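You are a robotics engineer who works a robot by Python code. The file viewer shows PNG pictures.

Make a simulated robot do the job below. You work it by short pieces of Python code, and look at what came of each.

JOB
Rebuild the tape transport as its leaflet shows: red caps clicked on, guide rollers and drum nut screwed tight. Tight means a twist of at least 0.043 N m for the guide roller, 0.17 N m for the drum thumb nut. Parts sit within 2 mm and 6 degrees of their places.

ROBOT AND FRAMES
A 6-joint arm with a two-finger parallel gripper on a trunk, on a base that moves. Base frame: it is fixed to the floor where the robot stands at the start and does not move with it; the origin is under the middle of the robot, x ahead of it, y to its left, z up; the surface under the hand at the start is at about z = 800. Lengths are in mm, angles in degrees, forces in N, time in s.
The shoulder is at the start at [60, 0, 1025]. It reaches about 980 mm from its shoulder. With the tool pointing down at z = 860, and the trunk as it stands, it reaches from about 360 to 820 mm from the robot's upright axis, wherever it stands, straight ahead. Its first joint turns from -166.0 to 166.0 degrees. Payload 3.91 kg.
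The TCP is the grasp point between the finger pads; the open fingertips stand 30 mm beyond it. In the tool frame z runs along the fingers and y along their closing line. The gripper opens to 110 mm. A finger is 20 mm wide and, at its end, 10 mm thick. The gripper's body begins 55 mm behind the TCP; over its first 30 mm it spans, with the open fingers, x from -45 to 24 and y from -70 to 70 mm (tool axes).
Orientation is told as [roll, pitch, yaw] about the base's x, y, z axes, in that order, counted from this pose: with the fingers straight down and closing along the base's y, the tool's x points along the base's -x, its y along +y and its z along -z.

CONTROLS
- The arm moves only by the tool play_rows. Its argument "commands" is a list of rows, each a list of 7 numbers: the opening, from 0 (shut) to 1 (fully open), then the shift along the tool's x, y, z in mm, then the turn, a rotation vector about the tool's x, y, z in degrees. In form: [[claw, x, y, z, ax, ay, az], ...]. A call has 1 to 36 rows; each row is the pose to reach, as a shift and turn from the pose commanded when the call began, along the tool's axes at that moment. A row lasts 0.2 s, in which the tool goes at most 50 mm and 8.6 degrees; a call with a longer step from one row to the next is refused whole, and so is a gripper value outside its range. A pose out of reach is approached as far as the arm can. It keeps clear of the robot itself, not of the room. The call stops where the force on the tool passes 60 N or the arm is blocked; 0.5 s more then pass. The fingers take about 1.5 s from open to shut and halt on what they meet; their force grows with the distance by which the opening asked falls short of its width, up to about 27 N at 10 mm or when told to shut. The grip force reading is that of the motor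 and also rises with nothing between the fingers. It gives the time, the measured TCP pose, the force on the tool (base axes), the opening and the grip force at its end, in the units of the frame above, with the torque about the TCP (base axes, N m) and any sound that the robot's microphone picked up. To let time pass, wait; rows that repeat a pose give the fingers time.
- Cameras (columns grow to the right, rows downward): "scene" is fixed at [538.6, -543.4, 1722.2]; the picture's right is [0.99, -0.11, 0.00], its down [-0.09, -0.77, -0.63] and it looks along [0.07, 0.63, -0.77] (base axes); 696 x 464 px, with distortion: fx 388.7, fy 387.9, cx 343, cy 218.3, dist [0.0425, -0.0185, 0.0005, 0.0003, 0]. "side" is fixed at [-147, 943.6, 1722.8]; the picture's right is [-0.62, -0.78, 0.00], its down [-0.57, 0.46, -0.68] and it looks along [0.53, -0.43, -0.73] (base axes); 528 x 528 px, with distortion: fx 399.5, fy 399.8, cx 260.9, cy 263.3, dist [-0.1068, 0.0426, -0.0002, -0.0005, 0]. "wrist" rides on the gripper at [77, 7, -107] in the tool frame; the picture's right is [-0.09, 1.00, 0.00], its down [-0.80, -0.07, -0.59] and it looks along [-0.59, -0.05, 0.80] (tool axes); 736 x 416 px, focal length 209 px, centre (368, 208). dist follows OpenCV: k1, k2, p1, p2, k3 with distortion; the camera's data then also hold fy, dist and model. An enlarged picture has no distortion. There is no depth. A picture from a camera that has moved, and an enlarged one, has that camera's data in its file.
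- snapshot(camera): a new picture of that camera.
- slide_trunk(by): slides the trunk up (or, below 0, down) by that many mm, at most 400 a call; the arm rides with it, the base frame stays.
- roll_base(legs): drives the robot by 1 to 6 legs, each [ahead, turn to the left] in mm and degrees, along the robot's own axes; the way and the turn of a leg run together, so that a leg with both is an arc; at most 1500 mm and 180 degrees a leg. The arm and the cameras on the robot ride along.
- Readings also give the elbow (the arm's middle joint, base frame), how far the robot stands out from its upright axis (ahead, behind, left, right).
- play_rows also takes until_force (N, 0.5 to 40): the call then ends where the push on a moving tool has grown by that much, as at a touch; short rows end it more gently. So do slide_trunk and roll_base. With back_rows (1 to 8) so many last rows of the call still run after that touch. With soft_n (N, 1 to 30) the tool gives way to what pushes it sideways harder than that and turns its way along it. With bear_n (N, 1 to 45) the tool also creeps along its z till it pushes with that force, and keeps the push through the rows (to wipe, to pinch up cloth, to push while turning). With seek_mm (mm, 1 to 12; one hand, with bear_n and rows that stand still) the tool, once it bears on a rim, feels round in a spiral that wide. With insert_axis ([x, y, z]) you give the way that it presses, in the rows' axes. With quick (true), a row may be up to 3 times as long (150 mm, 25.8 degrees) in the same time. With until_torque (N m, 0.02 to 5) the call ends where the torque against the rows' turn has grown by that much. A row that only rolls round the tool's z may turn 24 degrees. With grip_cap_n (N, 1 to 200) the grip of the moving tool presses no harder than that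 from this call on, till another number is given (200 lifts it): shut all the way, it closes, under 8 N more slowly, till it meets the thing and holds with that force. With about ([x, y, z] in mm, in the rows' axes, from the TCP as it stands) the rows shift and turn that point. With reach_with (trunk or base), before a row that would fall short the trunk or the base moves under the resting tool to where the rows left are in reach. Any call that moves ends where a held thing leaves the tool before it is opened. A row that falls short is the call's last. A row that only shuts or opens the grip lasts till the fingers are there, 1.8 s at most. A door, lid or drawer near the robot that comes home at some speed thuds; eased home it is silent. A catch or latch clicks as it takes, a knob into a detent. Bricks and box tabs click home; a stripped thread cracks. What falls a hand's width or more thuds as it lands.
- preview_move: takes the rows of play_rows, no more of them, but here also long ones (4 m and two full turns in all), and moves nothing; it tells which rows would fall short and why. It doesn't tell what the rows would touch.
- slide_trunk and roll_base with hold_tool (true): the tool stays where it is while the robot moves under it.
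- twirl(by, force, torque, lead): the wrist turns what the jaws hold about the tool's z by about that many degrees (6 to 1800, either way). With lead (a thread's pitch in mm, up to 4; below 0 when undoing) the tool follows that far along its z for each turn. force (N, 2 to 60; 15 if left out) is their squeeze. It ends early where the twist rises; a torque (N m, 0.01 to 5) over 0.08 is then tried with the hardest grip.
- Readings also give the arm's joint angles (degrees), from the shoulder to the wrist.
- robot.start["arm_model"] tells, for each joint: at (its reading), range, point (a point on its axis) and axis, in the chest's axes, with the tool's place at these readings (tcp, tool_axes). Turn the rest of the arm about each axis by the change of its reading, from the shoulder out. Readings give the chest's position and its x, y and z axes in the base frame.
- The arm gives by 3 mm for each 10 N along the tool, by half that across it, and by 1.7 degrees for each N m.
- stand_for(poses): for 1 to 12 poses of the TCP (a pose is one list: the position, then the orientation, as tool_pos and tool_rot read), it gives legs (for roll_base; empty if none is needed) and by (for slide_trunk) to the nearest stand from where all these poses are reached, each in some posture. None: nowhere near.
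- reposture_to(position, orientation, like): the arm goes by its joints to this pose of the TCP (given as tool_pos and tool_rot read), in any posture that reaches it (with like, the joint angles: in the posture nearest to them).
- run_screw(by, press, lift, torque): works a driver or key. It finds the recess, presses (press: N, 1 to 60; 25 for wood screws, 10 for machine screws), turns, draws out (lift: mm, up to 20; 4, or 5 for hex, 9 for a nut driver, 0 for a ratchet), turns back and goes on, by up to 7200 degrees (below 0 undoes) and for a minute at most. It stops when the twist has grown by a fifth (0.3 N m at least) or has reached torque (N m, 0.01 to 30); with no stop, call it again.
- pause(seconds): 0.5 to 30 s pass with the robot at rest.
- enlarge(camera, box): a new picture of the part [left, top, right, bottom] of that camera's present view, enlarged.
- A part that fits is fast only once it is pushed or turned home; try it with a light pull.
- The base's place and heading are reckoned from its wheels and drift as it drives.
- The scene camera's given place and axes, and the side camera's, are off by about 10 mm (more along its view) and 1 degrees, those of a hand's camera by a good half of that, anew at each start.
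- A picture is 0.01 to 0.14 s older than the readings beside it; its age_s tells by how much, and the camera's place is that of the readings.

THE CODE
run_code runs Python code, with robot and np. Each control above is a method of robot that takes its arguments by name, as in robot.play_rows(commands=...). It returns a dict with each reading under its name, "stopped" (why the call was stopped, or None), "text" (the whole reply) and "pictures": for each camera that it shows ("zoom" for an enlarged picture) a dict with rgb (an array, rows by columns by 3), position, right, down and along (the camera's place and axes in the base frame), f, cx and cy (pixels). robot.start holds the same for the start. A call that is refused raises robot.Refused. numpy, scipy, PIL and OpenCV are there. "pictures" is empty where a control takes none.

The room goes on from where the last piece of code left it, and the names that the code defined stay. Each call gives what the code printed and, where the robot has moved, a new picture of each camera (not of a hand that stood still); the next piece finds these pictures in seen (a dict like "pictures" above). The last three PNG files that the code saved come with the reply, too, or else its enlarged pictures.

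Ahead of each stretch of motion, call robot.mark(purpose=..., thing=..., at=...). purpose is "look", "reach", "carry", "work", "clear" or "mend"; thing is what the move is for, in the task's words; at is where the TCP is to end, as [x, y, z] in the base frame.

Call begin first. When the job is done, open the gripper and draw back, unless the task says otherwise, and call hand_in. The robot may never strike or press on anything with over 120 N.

Request:
begin()

```text
The code runs in /workdir/runs/start0.
clock: 0.0
tool_pos: [406.4, -146.9, 1067.8]
tool_rot: [0.0, 0.0, -0.1]
wrist_force: [-0.2, -0.2, -0.2]
wrist_torque: [0.01, 0.02, 0.0]
gripper_width: 110.1
gripper_force: 0.1
joint angles: [22.8, -0.1, 0.0, 120.1, 0.0, 60.0, -22.8]
elbow: [94.4, -14.6, 1428.3]
trunk travel left (down, up): [-450.0, 160.0]
robot x, y, heading: [-2.4, 0.9, -0.2]
stands out: [461.0, 260.0, 263.0, 263.0]
chest position: [1.0, 0.3, 1024.0]
chest axes: [[1.0, 0.0, -0.0001], [0.0, 1.0, 0.0], [0.0001, 0.0, 1.0]]
at 0 s; pictures: scene, wrist, side
```

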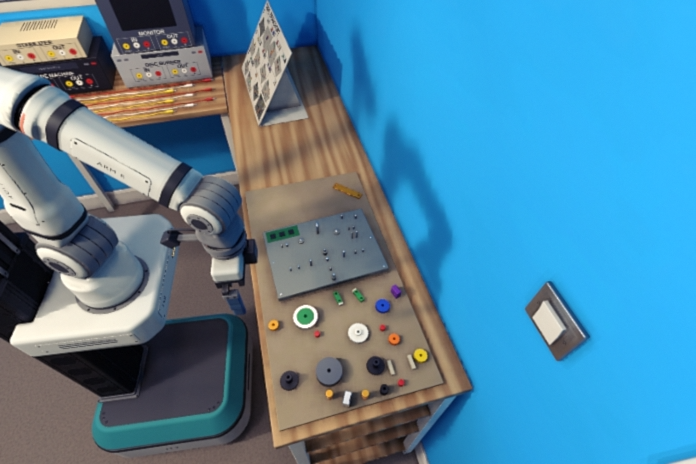

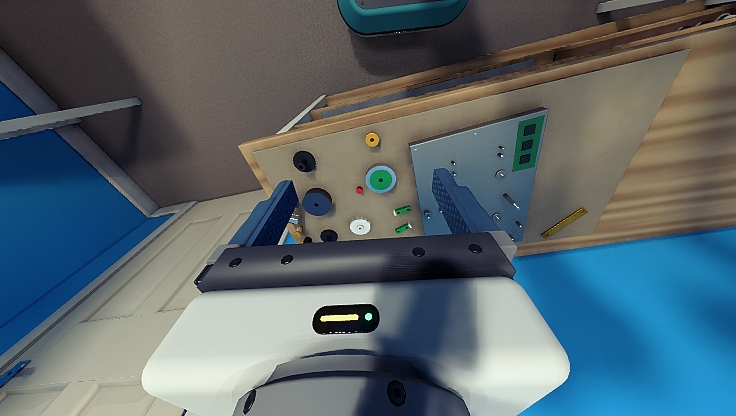

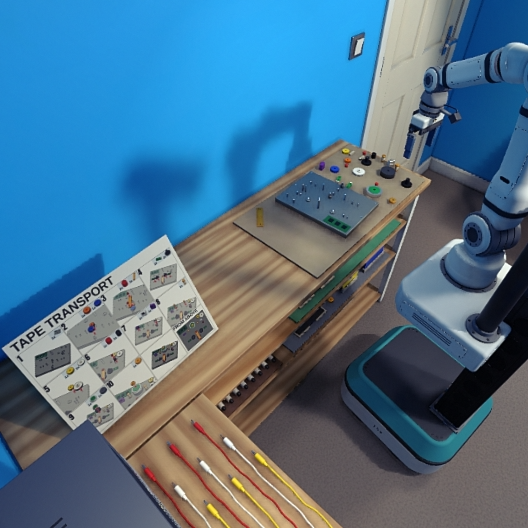

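```python
from PIL import Image
import json
def sv(p,name):
    Image.fromarray(np.asarray(p['rgb']).astype(np.uint8)).save(name)
r=robot.enlarge(camera='side',box=[0,225,230,455])
print(r['text'])
print({k:(v if k!='rgb' else v.shape) for k,v in r['pictures']['zoom'].items()})
sv(r['pictures']['zoom'],'leaf.png')
r=robot.enlarge(camera='scene',box=[255,275,445,415]); sv(r['pictures']['zoom'],'parts.png')
r=robot.enlarge(camera='scene',box=[255,175,405,305]); sv(r['pictures']['zoom'],'plate.png')
print(robot.start.keys())
print(robot.start['arm_model'])
for c,p in robot.start['pictures'].items(): print(c,{k:(v if k!='rgb' else v.shape) for k,v in p.items()})
```

```text
2.16 times; it has an f, cx and cy of its own
{'position': array([-147. ,  943.6, 1722.8]), 'right': array([-0.6245, -0.781 ,  0.    ]), 'down': array([-0.5704,  0.456 , -0.6832]), 'along': array([ 0.5336, -0.4266, -0.7302]), 'f': 861.2, 'cx': 594.6, 'cy': 88.3, 'age_s': 0.083, 'rgb': (528, 528, 3)}
dict_keys(['stopped', 'text', 'clock', 'tool_pos', 'tool_rot', 'wrist_force', 'wrist_torque', 'gripper_width', 'gripper_force', 'joint angles', 'elbow', 'trunk travel left (down, up)', 'robot x, y, heading', 'stands out', 'chest position', 'chest axes', 'pictures', 'arm_model'])
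{'at': [22.85, -0.07, 0.0, 120.1, 0.0, 59.98, -22.85], 'range': [[-164.0, 164.0], [-84.0, 118.0], [0.0, 0.0], [2.0, 147.0], [-164.0, 164.0], [-115.0, 115.0], [-172.0, 172.0]], 'point': [[60.0, 0.0, -159.8], [59.9, 0.0, 0.2], [59.8, 0.0, 120.2], [94.3, -14.5, 400.2], [206.2, -61.6, 373.7], [406.9, -146.2, 247.8], [406.9, -146.2, 177.8]], 'axis': [[0.0001, 0.0, -1.0], [0.3883, 0.9215, 0.0], [0.0, 0.0, 0.0], [0.3883, 0.9215, 0.0], [0.7978, -0.3362, -0.5004], [0.3883, 0.9215, 0.0], [-0.0001, 0.0, -1.0]], 'slides': [False, False, False, False, False, False, False], 'tcp': [406.9, -146.2, 42.8], 'tool_axes': [[-1.0, 0.0, 0.0001], [0.0, 1.0, 0.0], [-0.0001, 0.0, -1.0]]}
scene {'position': array([ 538.6, -543.4, 1722.2]), 'right': array([ 0.9936, -0.1126,  0.    ]), 'down': array([-0.087 , -0.7681, -0.6343]), 'along': array([ 0.0714,  0.6303, -0.7731]), 'f': 388.7, 'cx': 343.0, 'cy': 218.3, 'fy': 387.9, 'dist': array([ 0.0425, -0.0185,  0.0005,  0.0003,  0.    ]), 'model': 'radial', 'age_s': 0.08, 'rgb': (464, 696, 3)}
wrist {'position': array([ 328.8, -137.9, 1174.2]), 'right': array([ 8.800e-02,  9.961e-01, -6.000e-04]), 'down': array([ 0.8012, -0.0704,  0.5942]), 'along': array([ 0.5919, -0.0528, -0.8043]), 'f': 209.2, 'cx': 368.0, 'cy': 208.0, 'age_s': 0.088, 'rgb': (416, 736, 3)}
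side {'position': array([-147. ,  943.6, 1722.8]), 'right': array([-0.6245, -0.781 ,  0.    ]), 'down': array([-0.5704,  0.456 , -0.6832]), 'along': array([ 0.5336, -0.4266, -0.7302]), 'f': 399.5, 'cx': 260.9, 'cy': 263.3, 'fy': 399.8, 'dist': array([-0.1068,  0.0426, -0.0002, -0.0005,  0.    ]), 'model': 'radial', 'age_s': 0.083, 'rgb': (528, 528, 3)}
at 0 s; pictures: leaf.png, parts.png, plate.png
```

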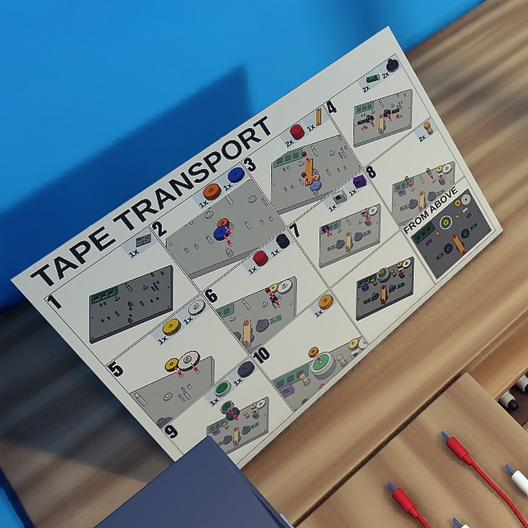

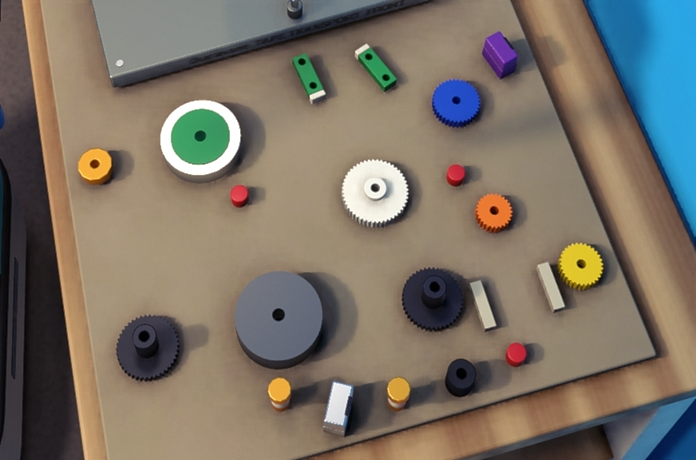

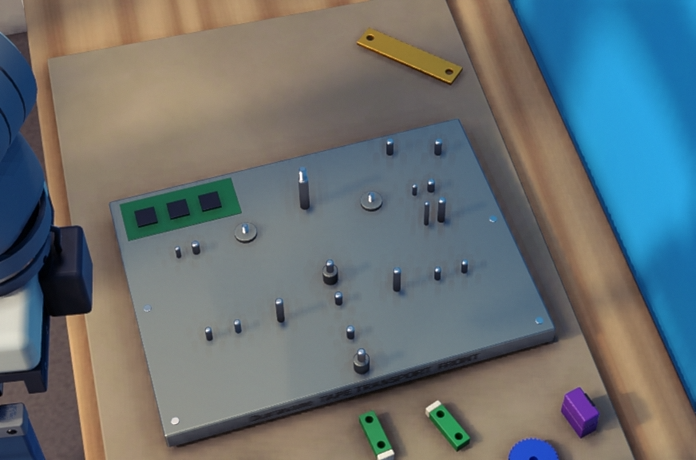

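```python
import cv2
def camd(p): return {k:(np.array(v) if isinstance(v,(list,np.ndarray)) else v) for k,v in p.items()}
def Kmat(p):
    return np.array([[p['f'],0,p['cx']],[0,p.get('fy',p['f']),p['cy']],[0,0,1.]])
def Rmat(p): return np.array([p['right'],p['down'],p['along']],float)
r=robot.enlarge(camera='side',box=[0,225,230,455]); base=r['pictures']['zoom']
# leaflet corners in that picture
src=np.float32([[11,277],[388,26],[503,232],[175,500]])
tiles=[]
for y0 in range(225,450,55):
    for x0 in range(0,200,55):
        b=[x0,y0,x0+84,y0+84]
        z=robot.enlarge(camera='side',box=b)['pictures']['zoom']
        tiles.append(z)
print(len(tiles),tiles[0]['f'],tiles[0]['rgb'].shape)
def mosaic(tiles,Hout2base,size):
    acc=np.zeros((size[1],size[0],3));w=np.zeros((size[1],size[0]))
    for z in tiles:
        H=Kmat(z)@Rmat(z)@Rmat(base).T@np.linalg.inv(Kmat(base))@Hout2base
        h,wd=z['rgb'].shape[:2]
        im=cv2.warpPerspective(z['rgb'].astype(np.float32),H,size,flags=cv2.WARP_INVERSE_MAP|cv2.INTER_CUBIC)
        yy,xx=np.mgrid[:h,:wd]
        m=np.minimum(np.minimum(xx,wd-1-xx),np.minimum(yy,h-1-yy)).astype(np.float32)
        m=np.clip(m-3,0,None)
        mm=cv2.warpPerspective(m,H,size,flags=cv2.WARP_INVERSE_MAP|cv2.INTER_LINEAR)
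        acc+=im*mm[...,None];w+=mm
    return np.clip(acc/np.maximum(w,1e-6)[...,None],0,255).astype(np.uint8)
W,Hh=2100,1480
Ho=cv2.getPerspectiveTransform(np.float32([[0,0],[W,0],[W,Hh],[0,Hh]]),src)
M=mosaic(tiles,Ho,(W,Hh))
Image.fromarray(M).save('leaf_full.png')
```

```text
Traceback (most recent call last):
  File "code2", line 14, in <module>
    z=robot.enlarge(camera='side',box=b)['pictures']['zoom']
      ~~~~~~~~~~~~~^^^^^^^^^^^^^^^^^^^^^
Refused: 529 is not a number from 0 to 528
at 0 s; pictures: 019_zoom.png, 020_zoom.png, 021_zoom.png
```

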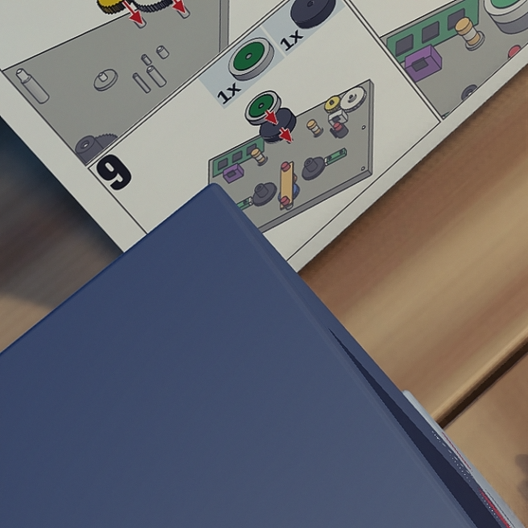

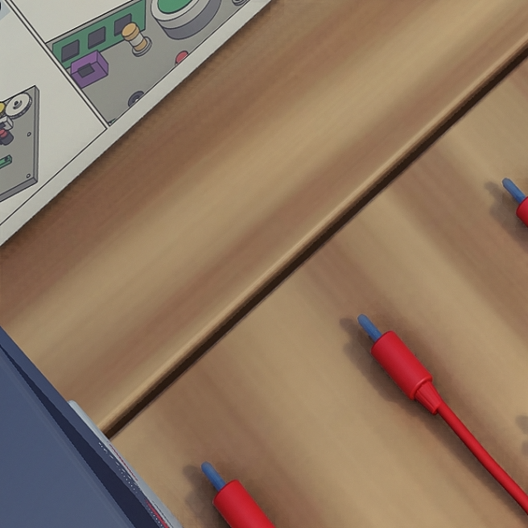

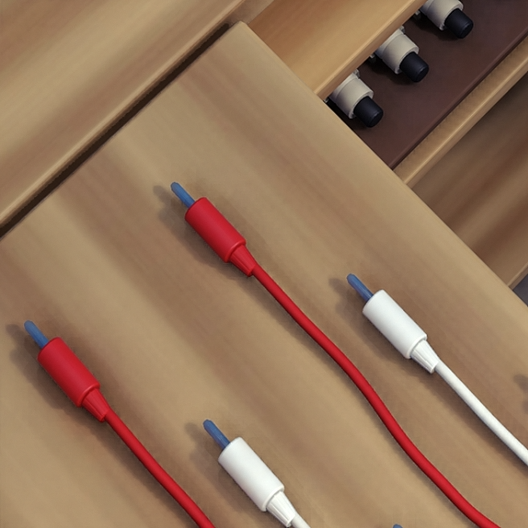

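```python
print(len(tiles),tiles[0]['f'],tiles[0]['rgb'].shape)
def mosaic(tiles,Hout2base,size):
    acc=np.zeros((size[1],size[0],3));w=np.zeros((size[1],size[0]))
    for z in tiles:
        H=Kmat(z)@Rmat(z)@Rmat(base).T@np.linalg.inv(Kmat(base))@Hout2base
        h,wd=z['rgb'].shape[:2]
        im=cv2.warpPerspective(z['rgb'].astype(np.float32),H,size,flags=cv2.WARP_INVERSE_MAP|cv2.INTER_CUBIC)
        yy,xx=np.mgrid[:h,:wd]
        m=np.minimum(np.minimum(xx,wd-1-xx),np.minimum(yy,h-1-yy)).astype(np.float32)
        m=np.clip(m-3,0,None)
        mm=cv2.warpPerspective(m,H,size,flags=cv2.WARP_INVERSE_MAP|cv2.INTER_LINEAR)
        acc+=im*mm[...,None];w+=mm
    return np.clip(acc/np.maximum(w,1e-6)[...,None],0,255).astype(np.uint8)
W,Hh=2100,1480
Ho=cv2.getPerspectiveTransform(np.float32([[0,0],[W,0],[W,Hh],[0,Hh]]),src)
M=mosaic(tiles,Ho,(W,Hh))
Image.fromarray(M).save('leaf_full.png')
```

```text
16 2307.0 (528, 528, 3)
at 0 s; pictures: none, as the robot has not moved
```

View /workdir/runs/start0/leaf_full.png

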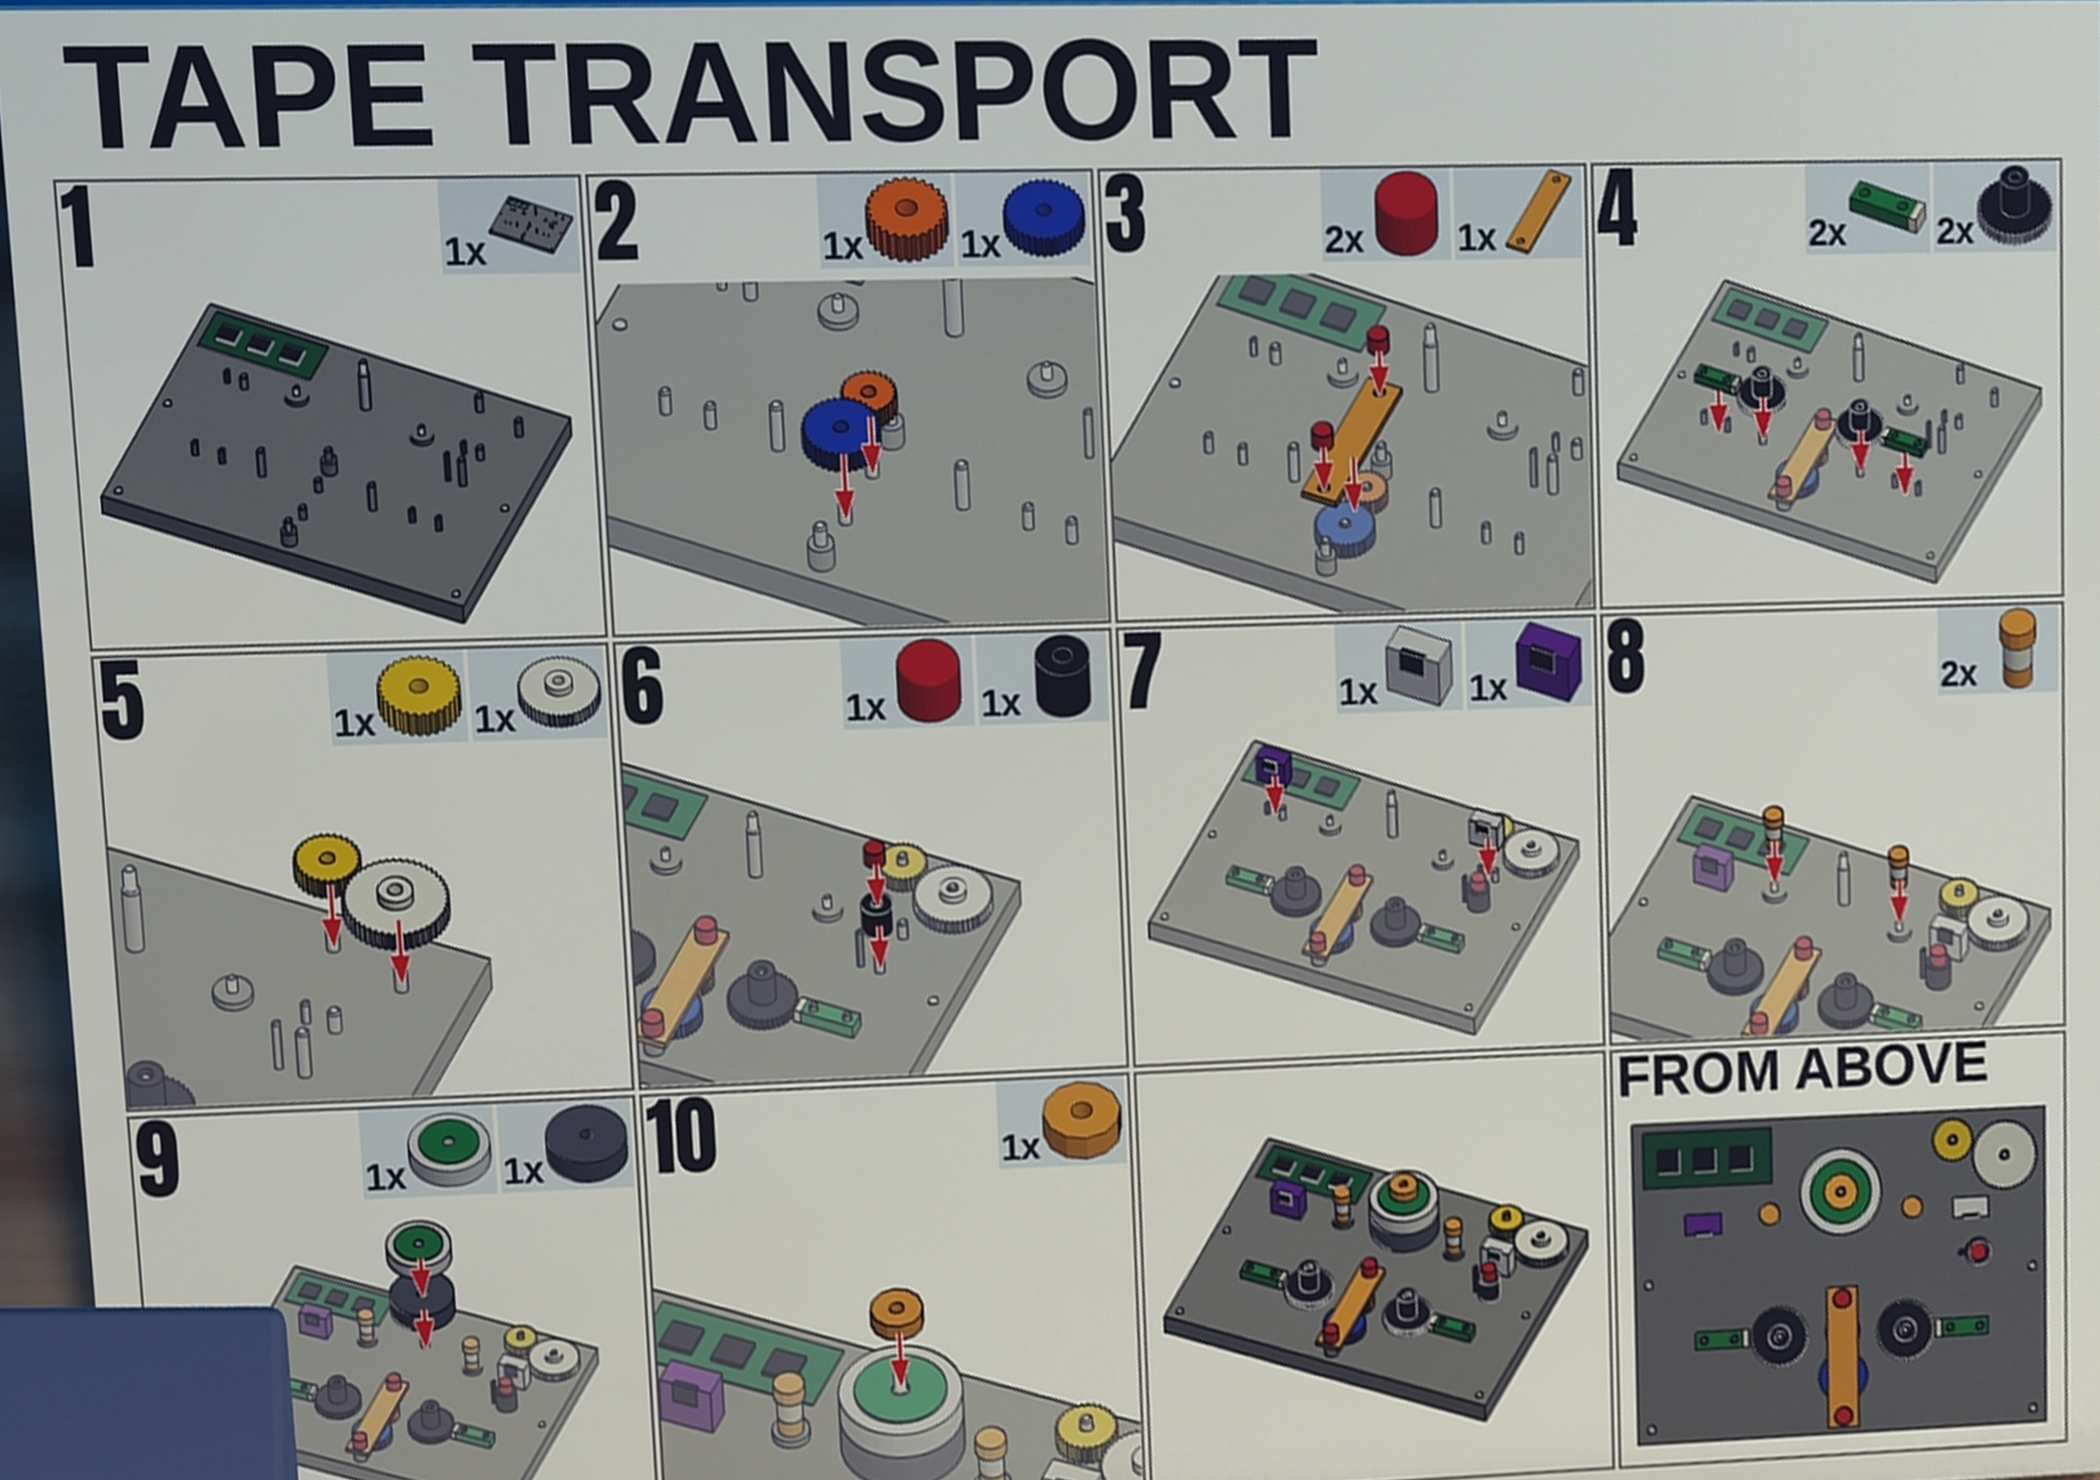

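```python
def crop(M,b,s,name):
    im=Image.fromarray(M).crop(b); im.resize((int(im.width*s),int(im.height*s)),Image.LANCZOS).save(name)
crop(M,(1130,1030,2090,1480),2,'c1.png')
crop(M,(1120,600,2090,1060),2,'c2.png')
crop(M,(1100,160,2090,620),2,'c3.png')
```

```text
at 0 s; pictures: c1.png, c2.png, c3.png
```

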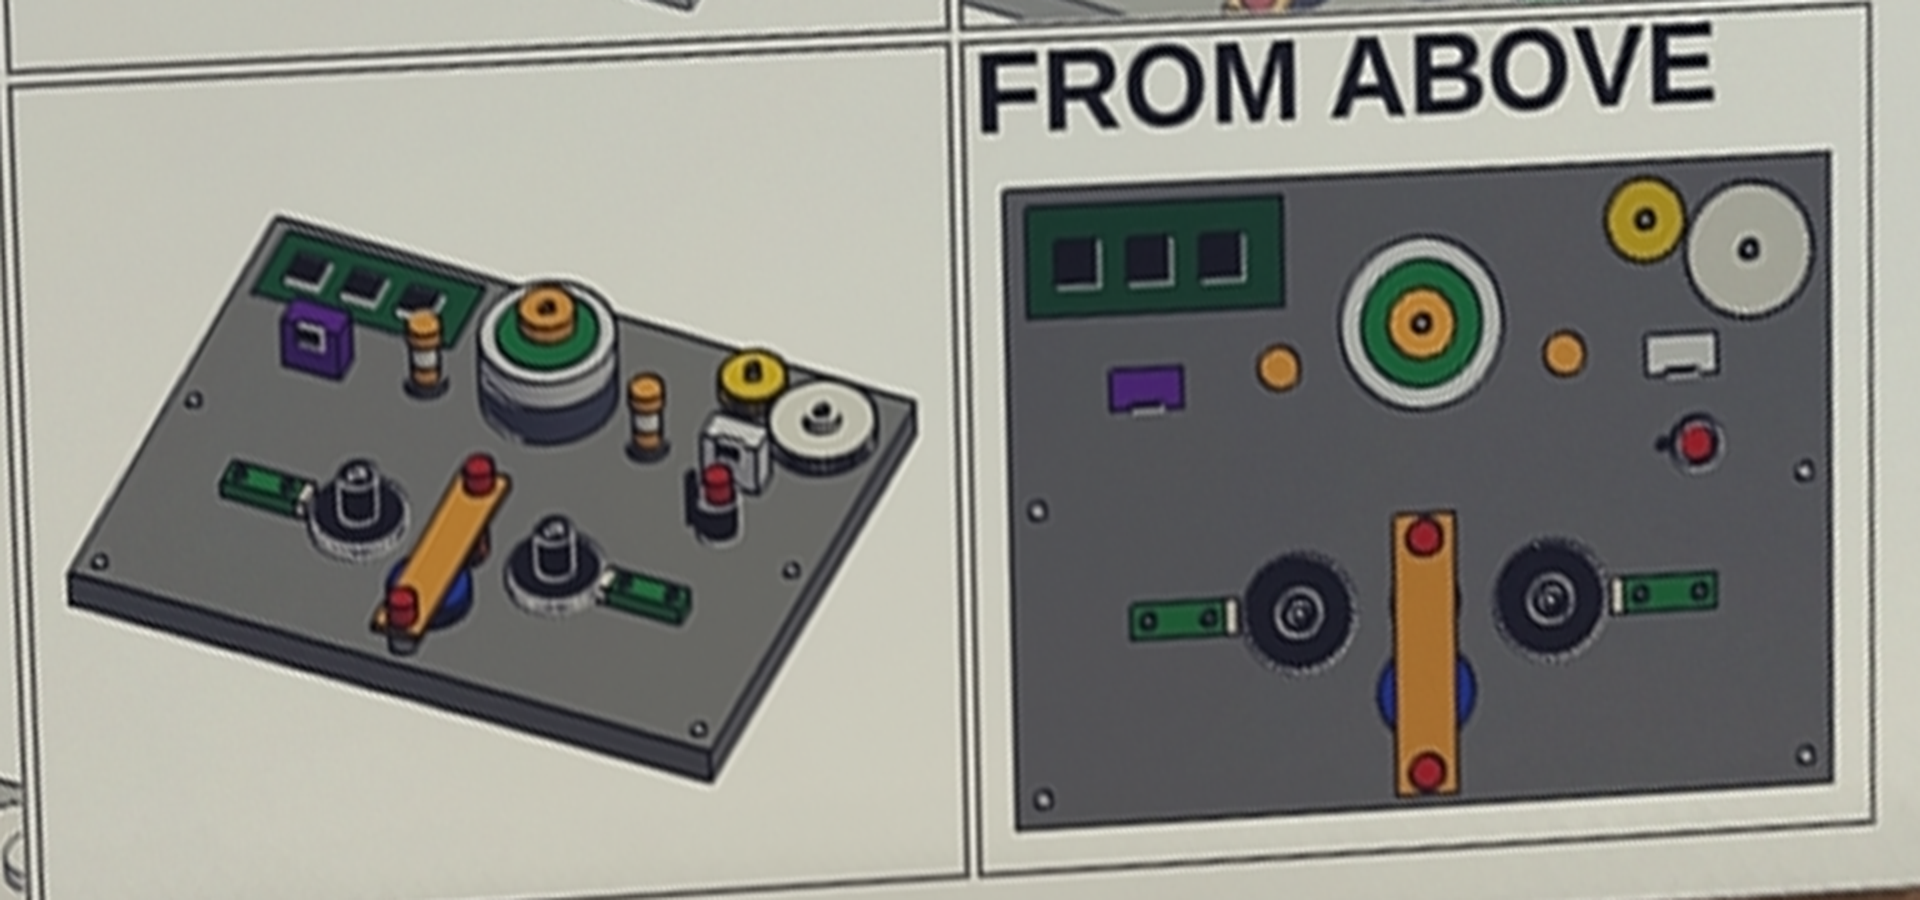

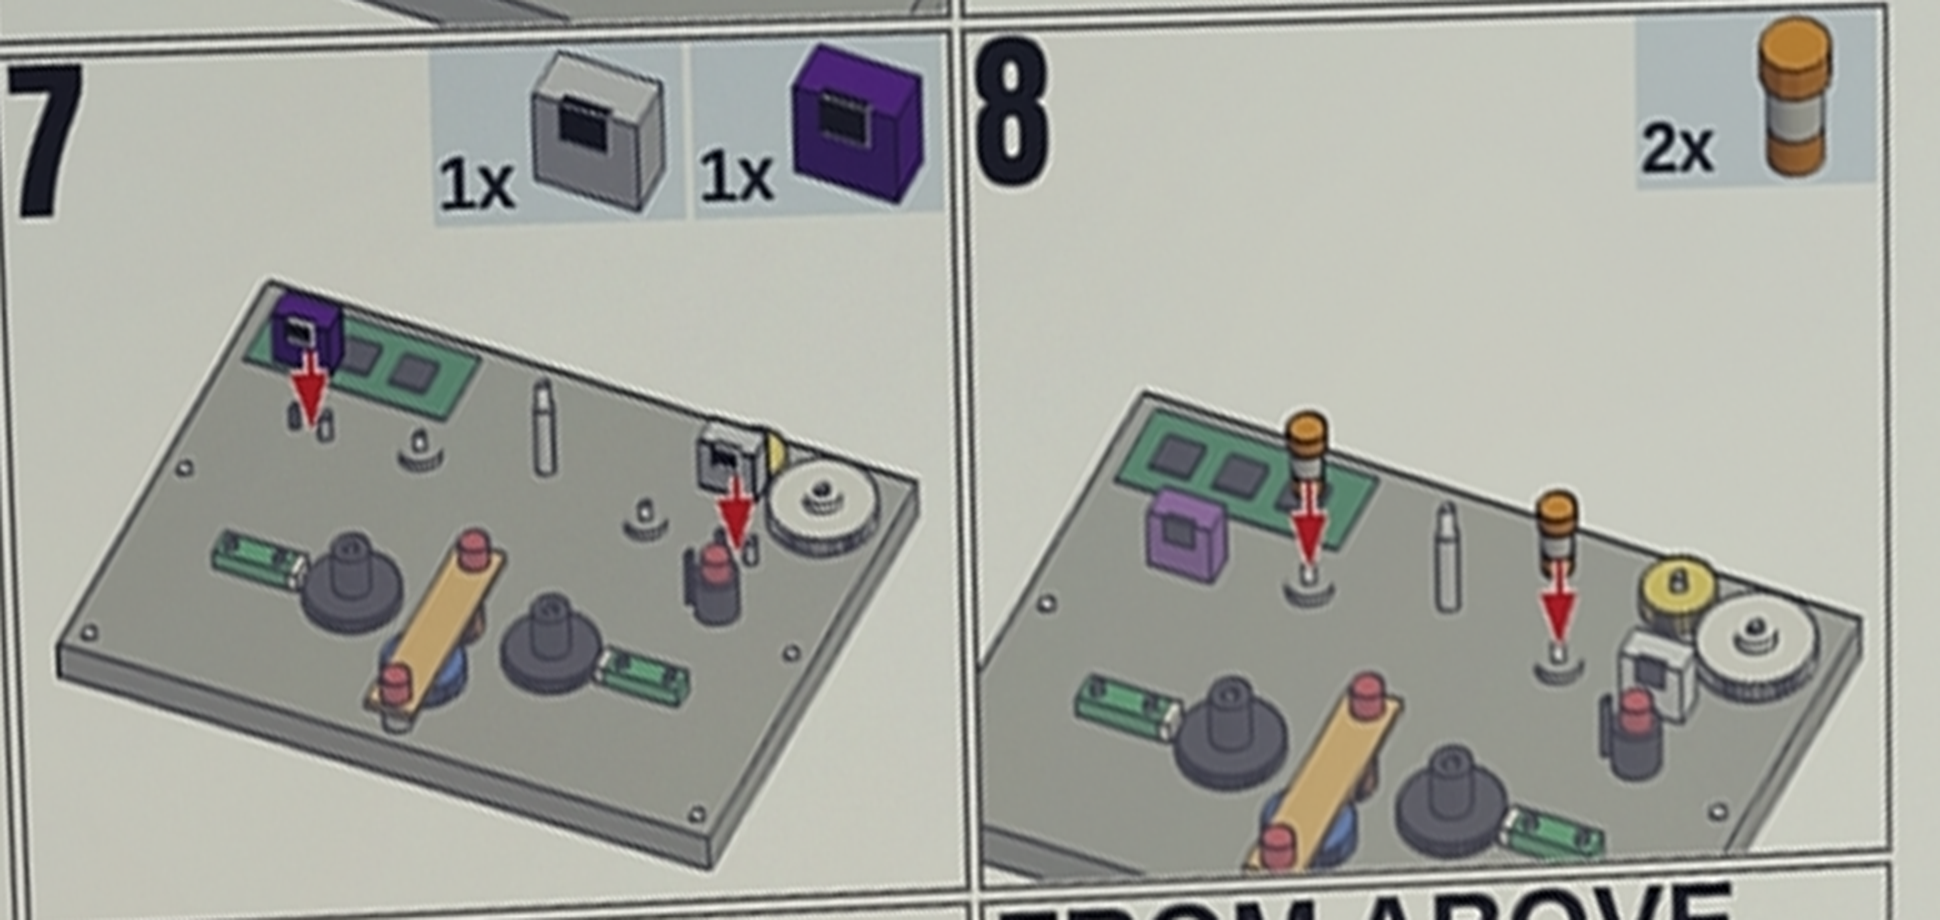

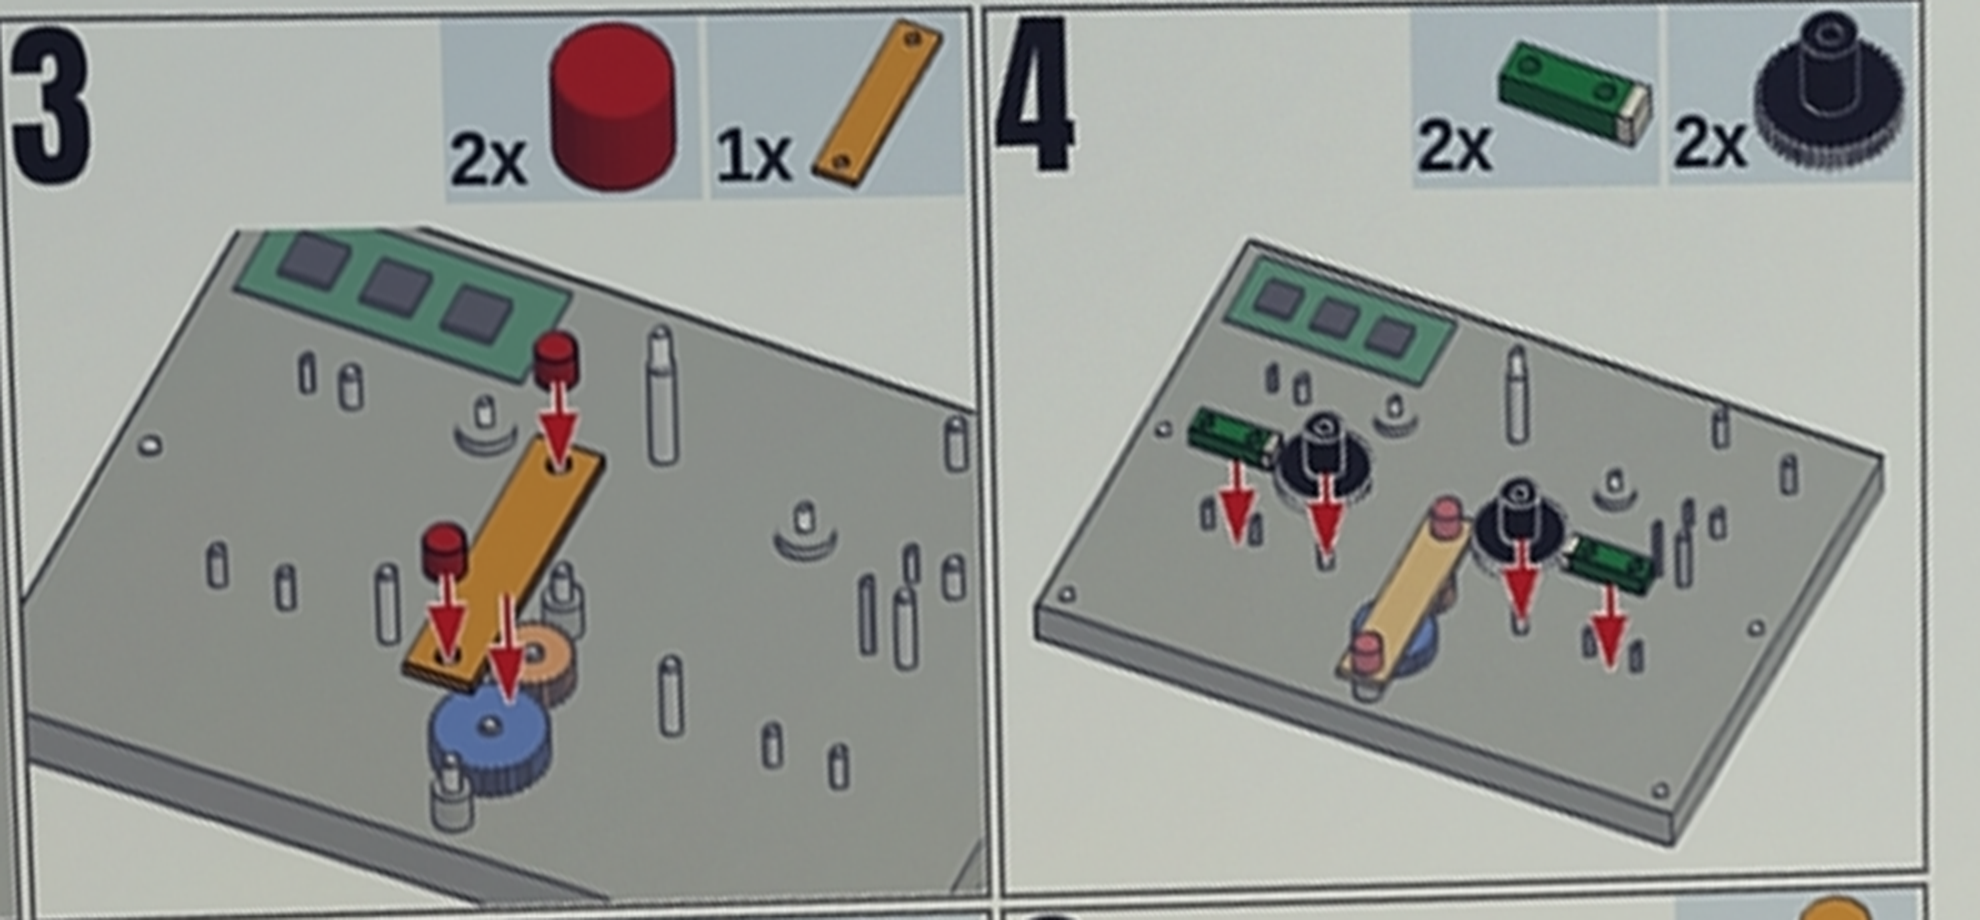

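```python
def hires(cam,box,zoom=6.0,margin=6):
    """mosaic of enlarged tiles; returns pinhole camera dict with rgb"""
    p=robot.snapshot(camera=cam)['pictures'][cam]
    h,w=p['rgb'].shape[:2]
    tw,th=w/zoom,h/zoom
    l,t,rr,b=box
    nx=max(1,int(np.ceil((rr-l-margin)/(tw-margin)))); ny=max(1,int(np.ceil((b-t-margin)/(th-margin))))
    xs=np.linspace(l,rr-tw,nx) if nx>1 else [(l+rr-tw)/2]
    ys=np.linspace(t,b-th,ny) if ny>1 else [(t+b-th)/2]
    T=[]
    for y in ys:
        for x in xs:
            x=min(max(x,0),w-tw);y=min(max(y,0),h-th)
            T.append(robot.enlarge(camera=cam,box=[int(round(x)),int(round(y)),min(w,int(round(x+tw))),min(h,int(round(y+th)))])['pictures']['zoom'])
    f=p['f']*zoom
    # extents
    lo=np.array([1e9,1e9]);hi=-lo
    for z in T:
        hh,ww=z['rgb'].shape[:2]
        for u,v in ((0,0),(ww,hh)):
            q=np.array([(u-z['cx'])/z['f'],(v-z['cy'])/z['f']])*f
            lo=np.minimum(lo,q);hi=np.maximum(hi,q)
    out=dict(position=np.array(T[0]['position']),right=np.array(T[0]['right']),down=np.array(T[0]['down']),along=np.array(T[0]['along']),f=f,cx=-np.floor(lo[0]),cy=-np.floor(lo[1]))
    size=(int(hi[0]-lo[0]),int(hi[1]-lo[1]))
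    acc=np.zeros((size[1],size[0],3));ws=np.zeros((size[1],size[0]))
    for z in T:
        # pixel centres at +0.5
        S=np.array([[1,0,.5],[0,1,.5],[0,0,1]])
        H=np.linalg.inv(S)@Kmat(z)@np.linalg.inv(Kmat(out))@S
        hh,ww=z['rgb'].shape[:2]
        im=cv2.warpPerspective(z['rgb'].astype(np.float32),H,size,flags=cv2.WARP_INVERSE_MAP|cv2.INTER_CUBIC)
        yy,xx=np.mgrid[:hh,:ww]
        m=np.clip(np.minimum(np.minimum(xx,ww-1-xx),np.minimum(yy,hh-1-yy)).astype(np.float32)-2,0,None)
        mm=cv2.warpPerspective(m,H,size,flags=cv2.WARP_INVERSE_MAP|cv2.INTER_LINEAR)
        acc+=im*mm[...,None];ws+=mm
    out['rgb']=np.clip(acc/np.maximum(ws,1e-6)[...,None],0,255).astype(np.uint8)
    out['tiles']=T
    return out
S0=hires('scene',[240,170,450,430]); sv(S0,'S0.png')
D0=hires('side',[230,135,435,280]); sv(D0,'D0.png')
W0=hires('wrist',[235,60,620,260],zoom=4); sv(W0,'W0.png')
for o in (S0,D0,W0): print(o['rgb'].shape,o['f'],o['cx'],o['cy'],[(round(z['f'],1),z['cx'],z['cy'],z['rgb'].shape) for z in o['tiles'][:3]])
```

```text
(1549, 1262, 3) 2332.2 620.0 291.0 [(2316.8, 615.4, 288.2, (460, 696, 3)), (2316.8, 56.8, 288.2, (460, 696, 3)), (2319.4, 615.8, -75.5, (460, 696, 3))]
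(903, 1265, 3) 2397.0 189.0 797.0 [(2354.8, 185.4, 765.4, (528, 528, 3)), (2334.1, -158.3, 763.3, (528, 528, 3)), (2274.2, -493.5, 755.3, (528, 528, 3))]
(800, 1540, 3) 836.8 532.0 592.0 [(836.8, 532.0, 592.0, (416, 736, 3)), (836.8, 128.0, 592.0, (416, 736, 3)), (836.8, -272.0, 592.0, (416, 736, 3))]
at 0 s; pictures: S0.png, D0.png, W0.png
```

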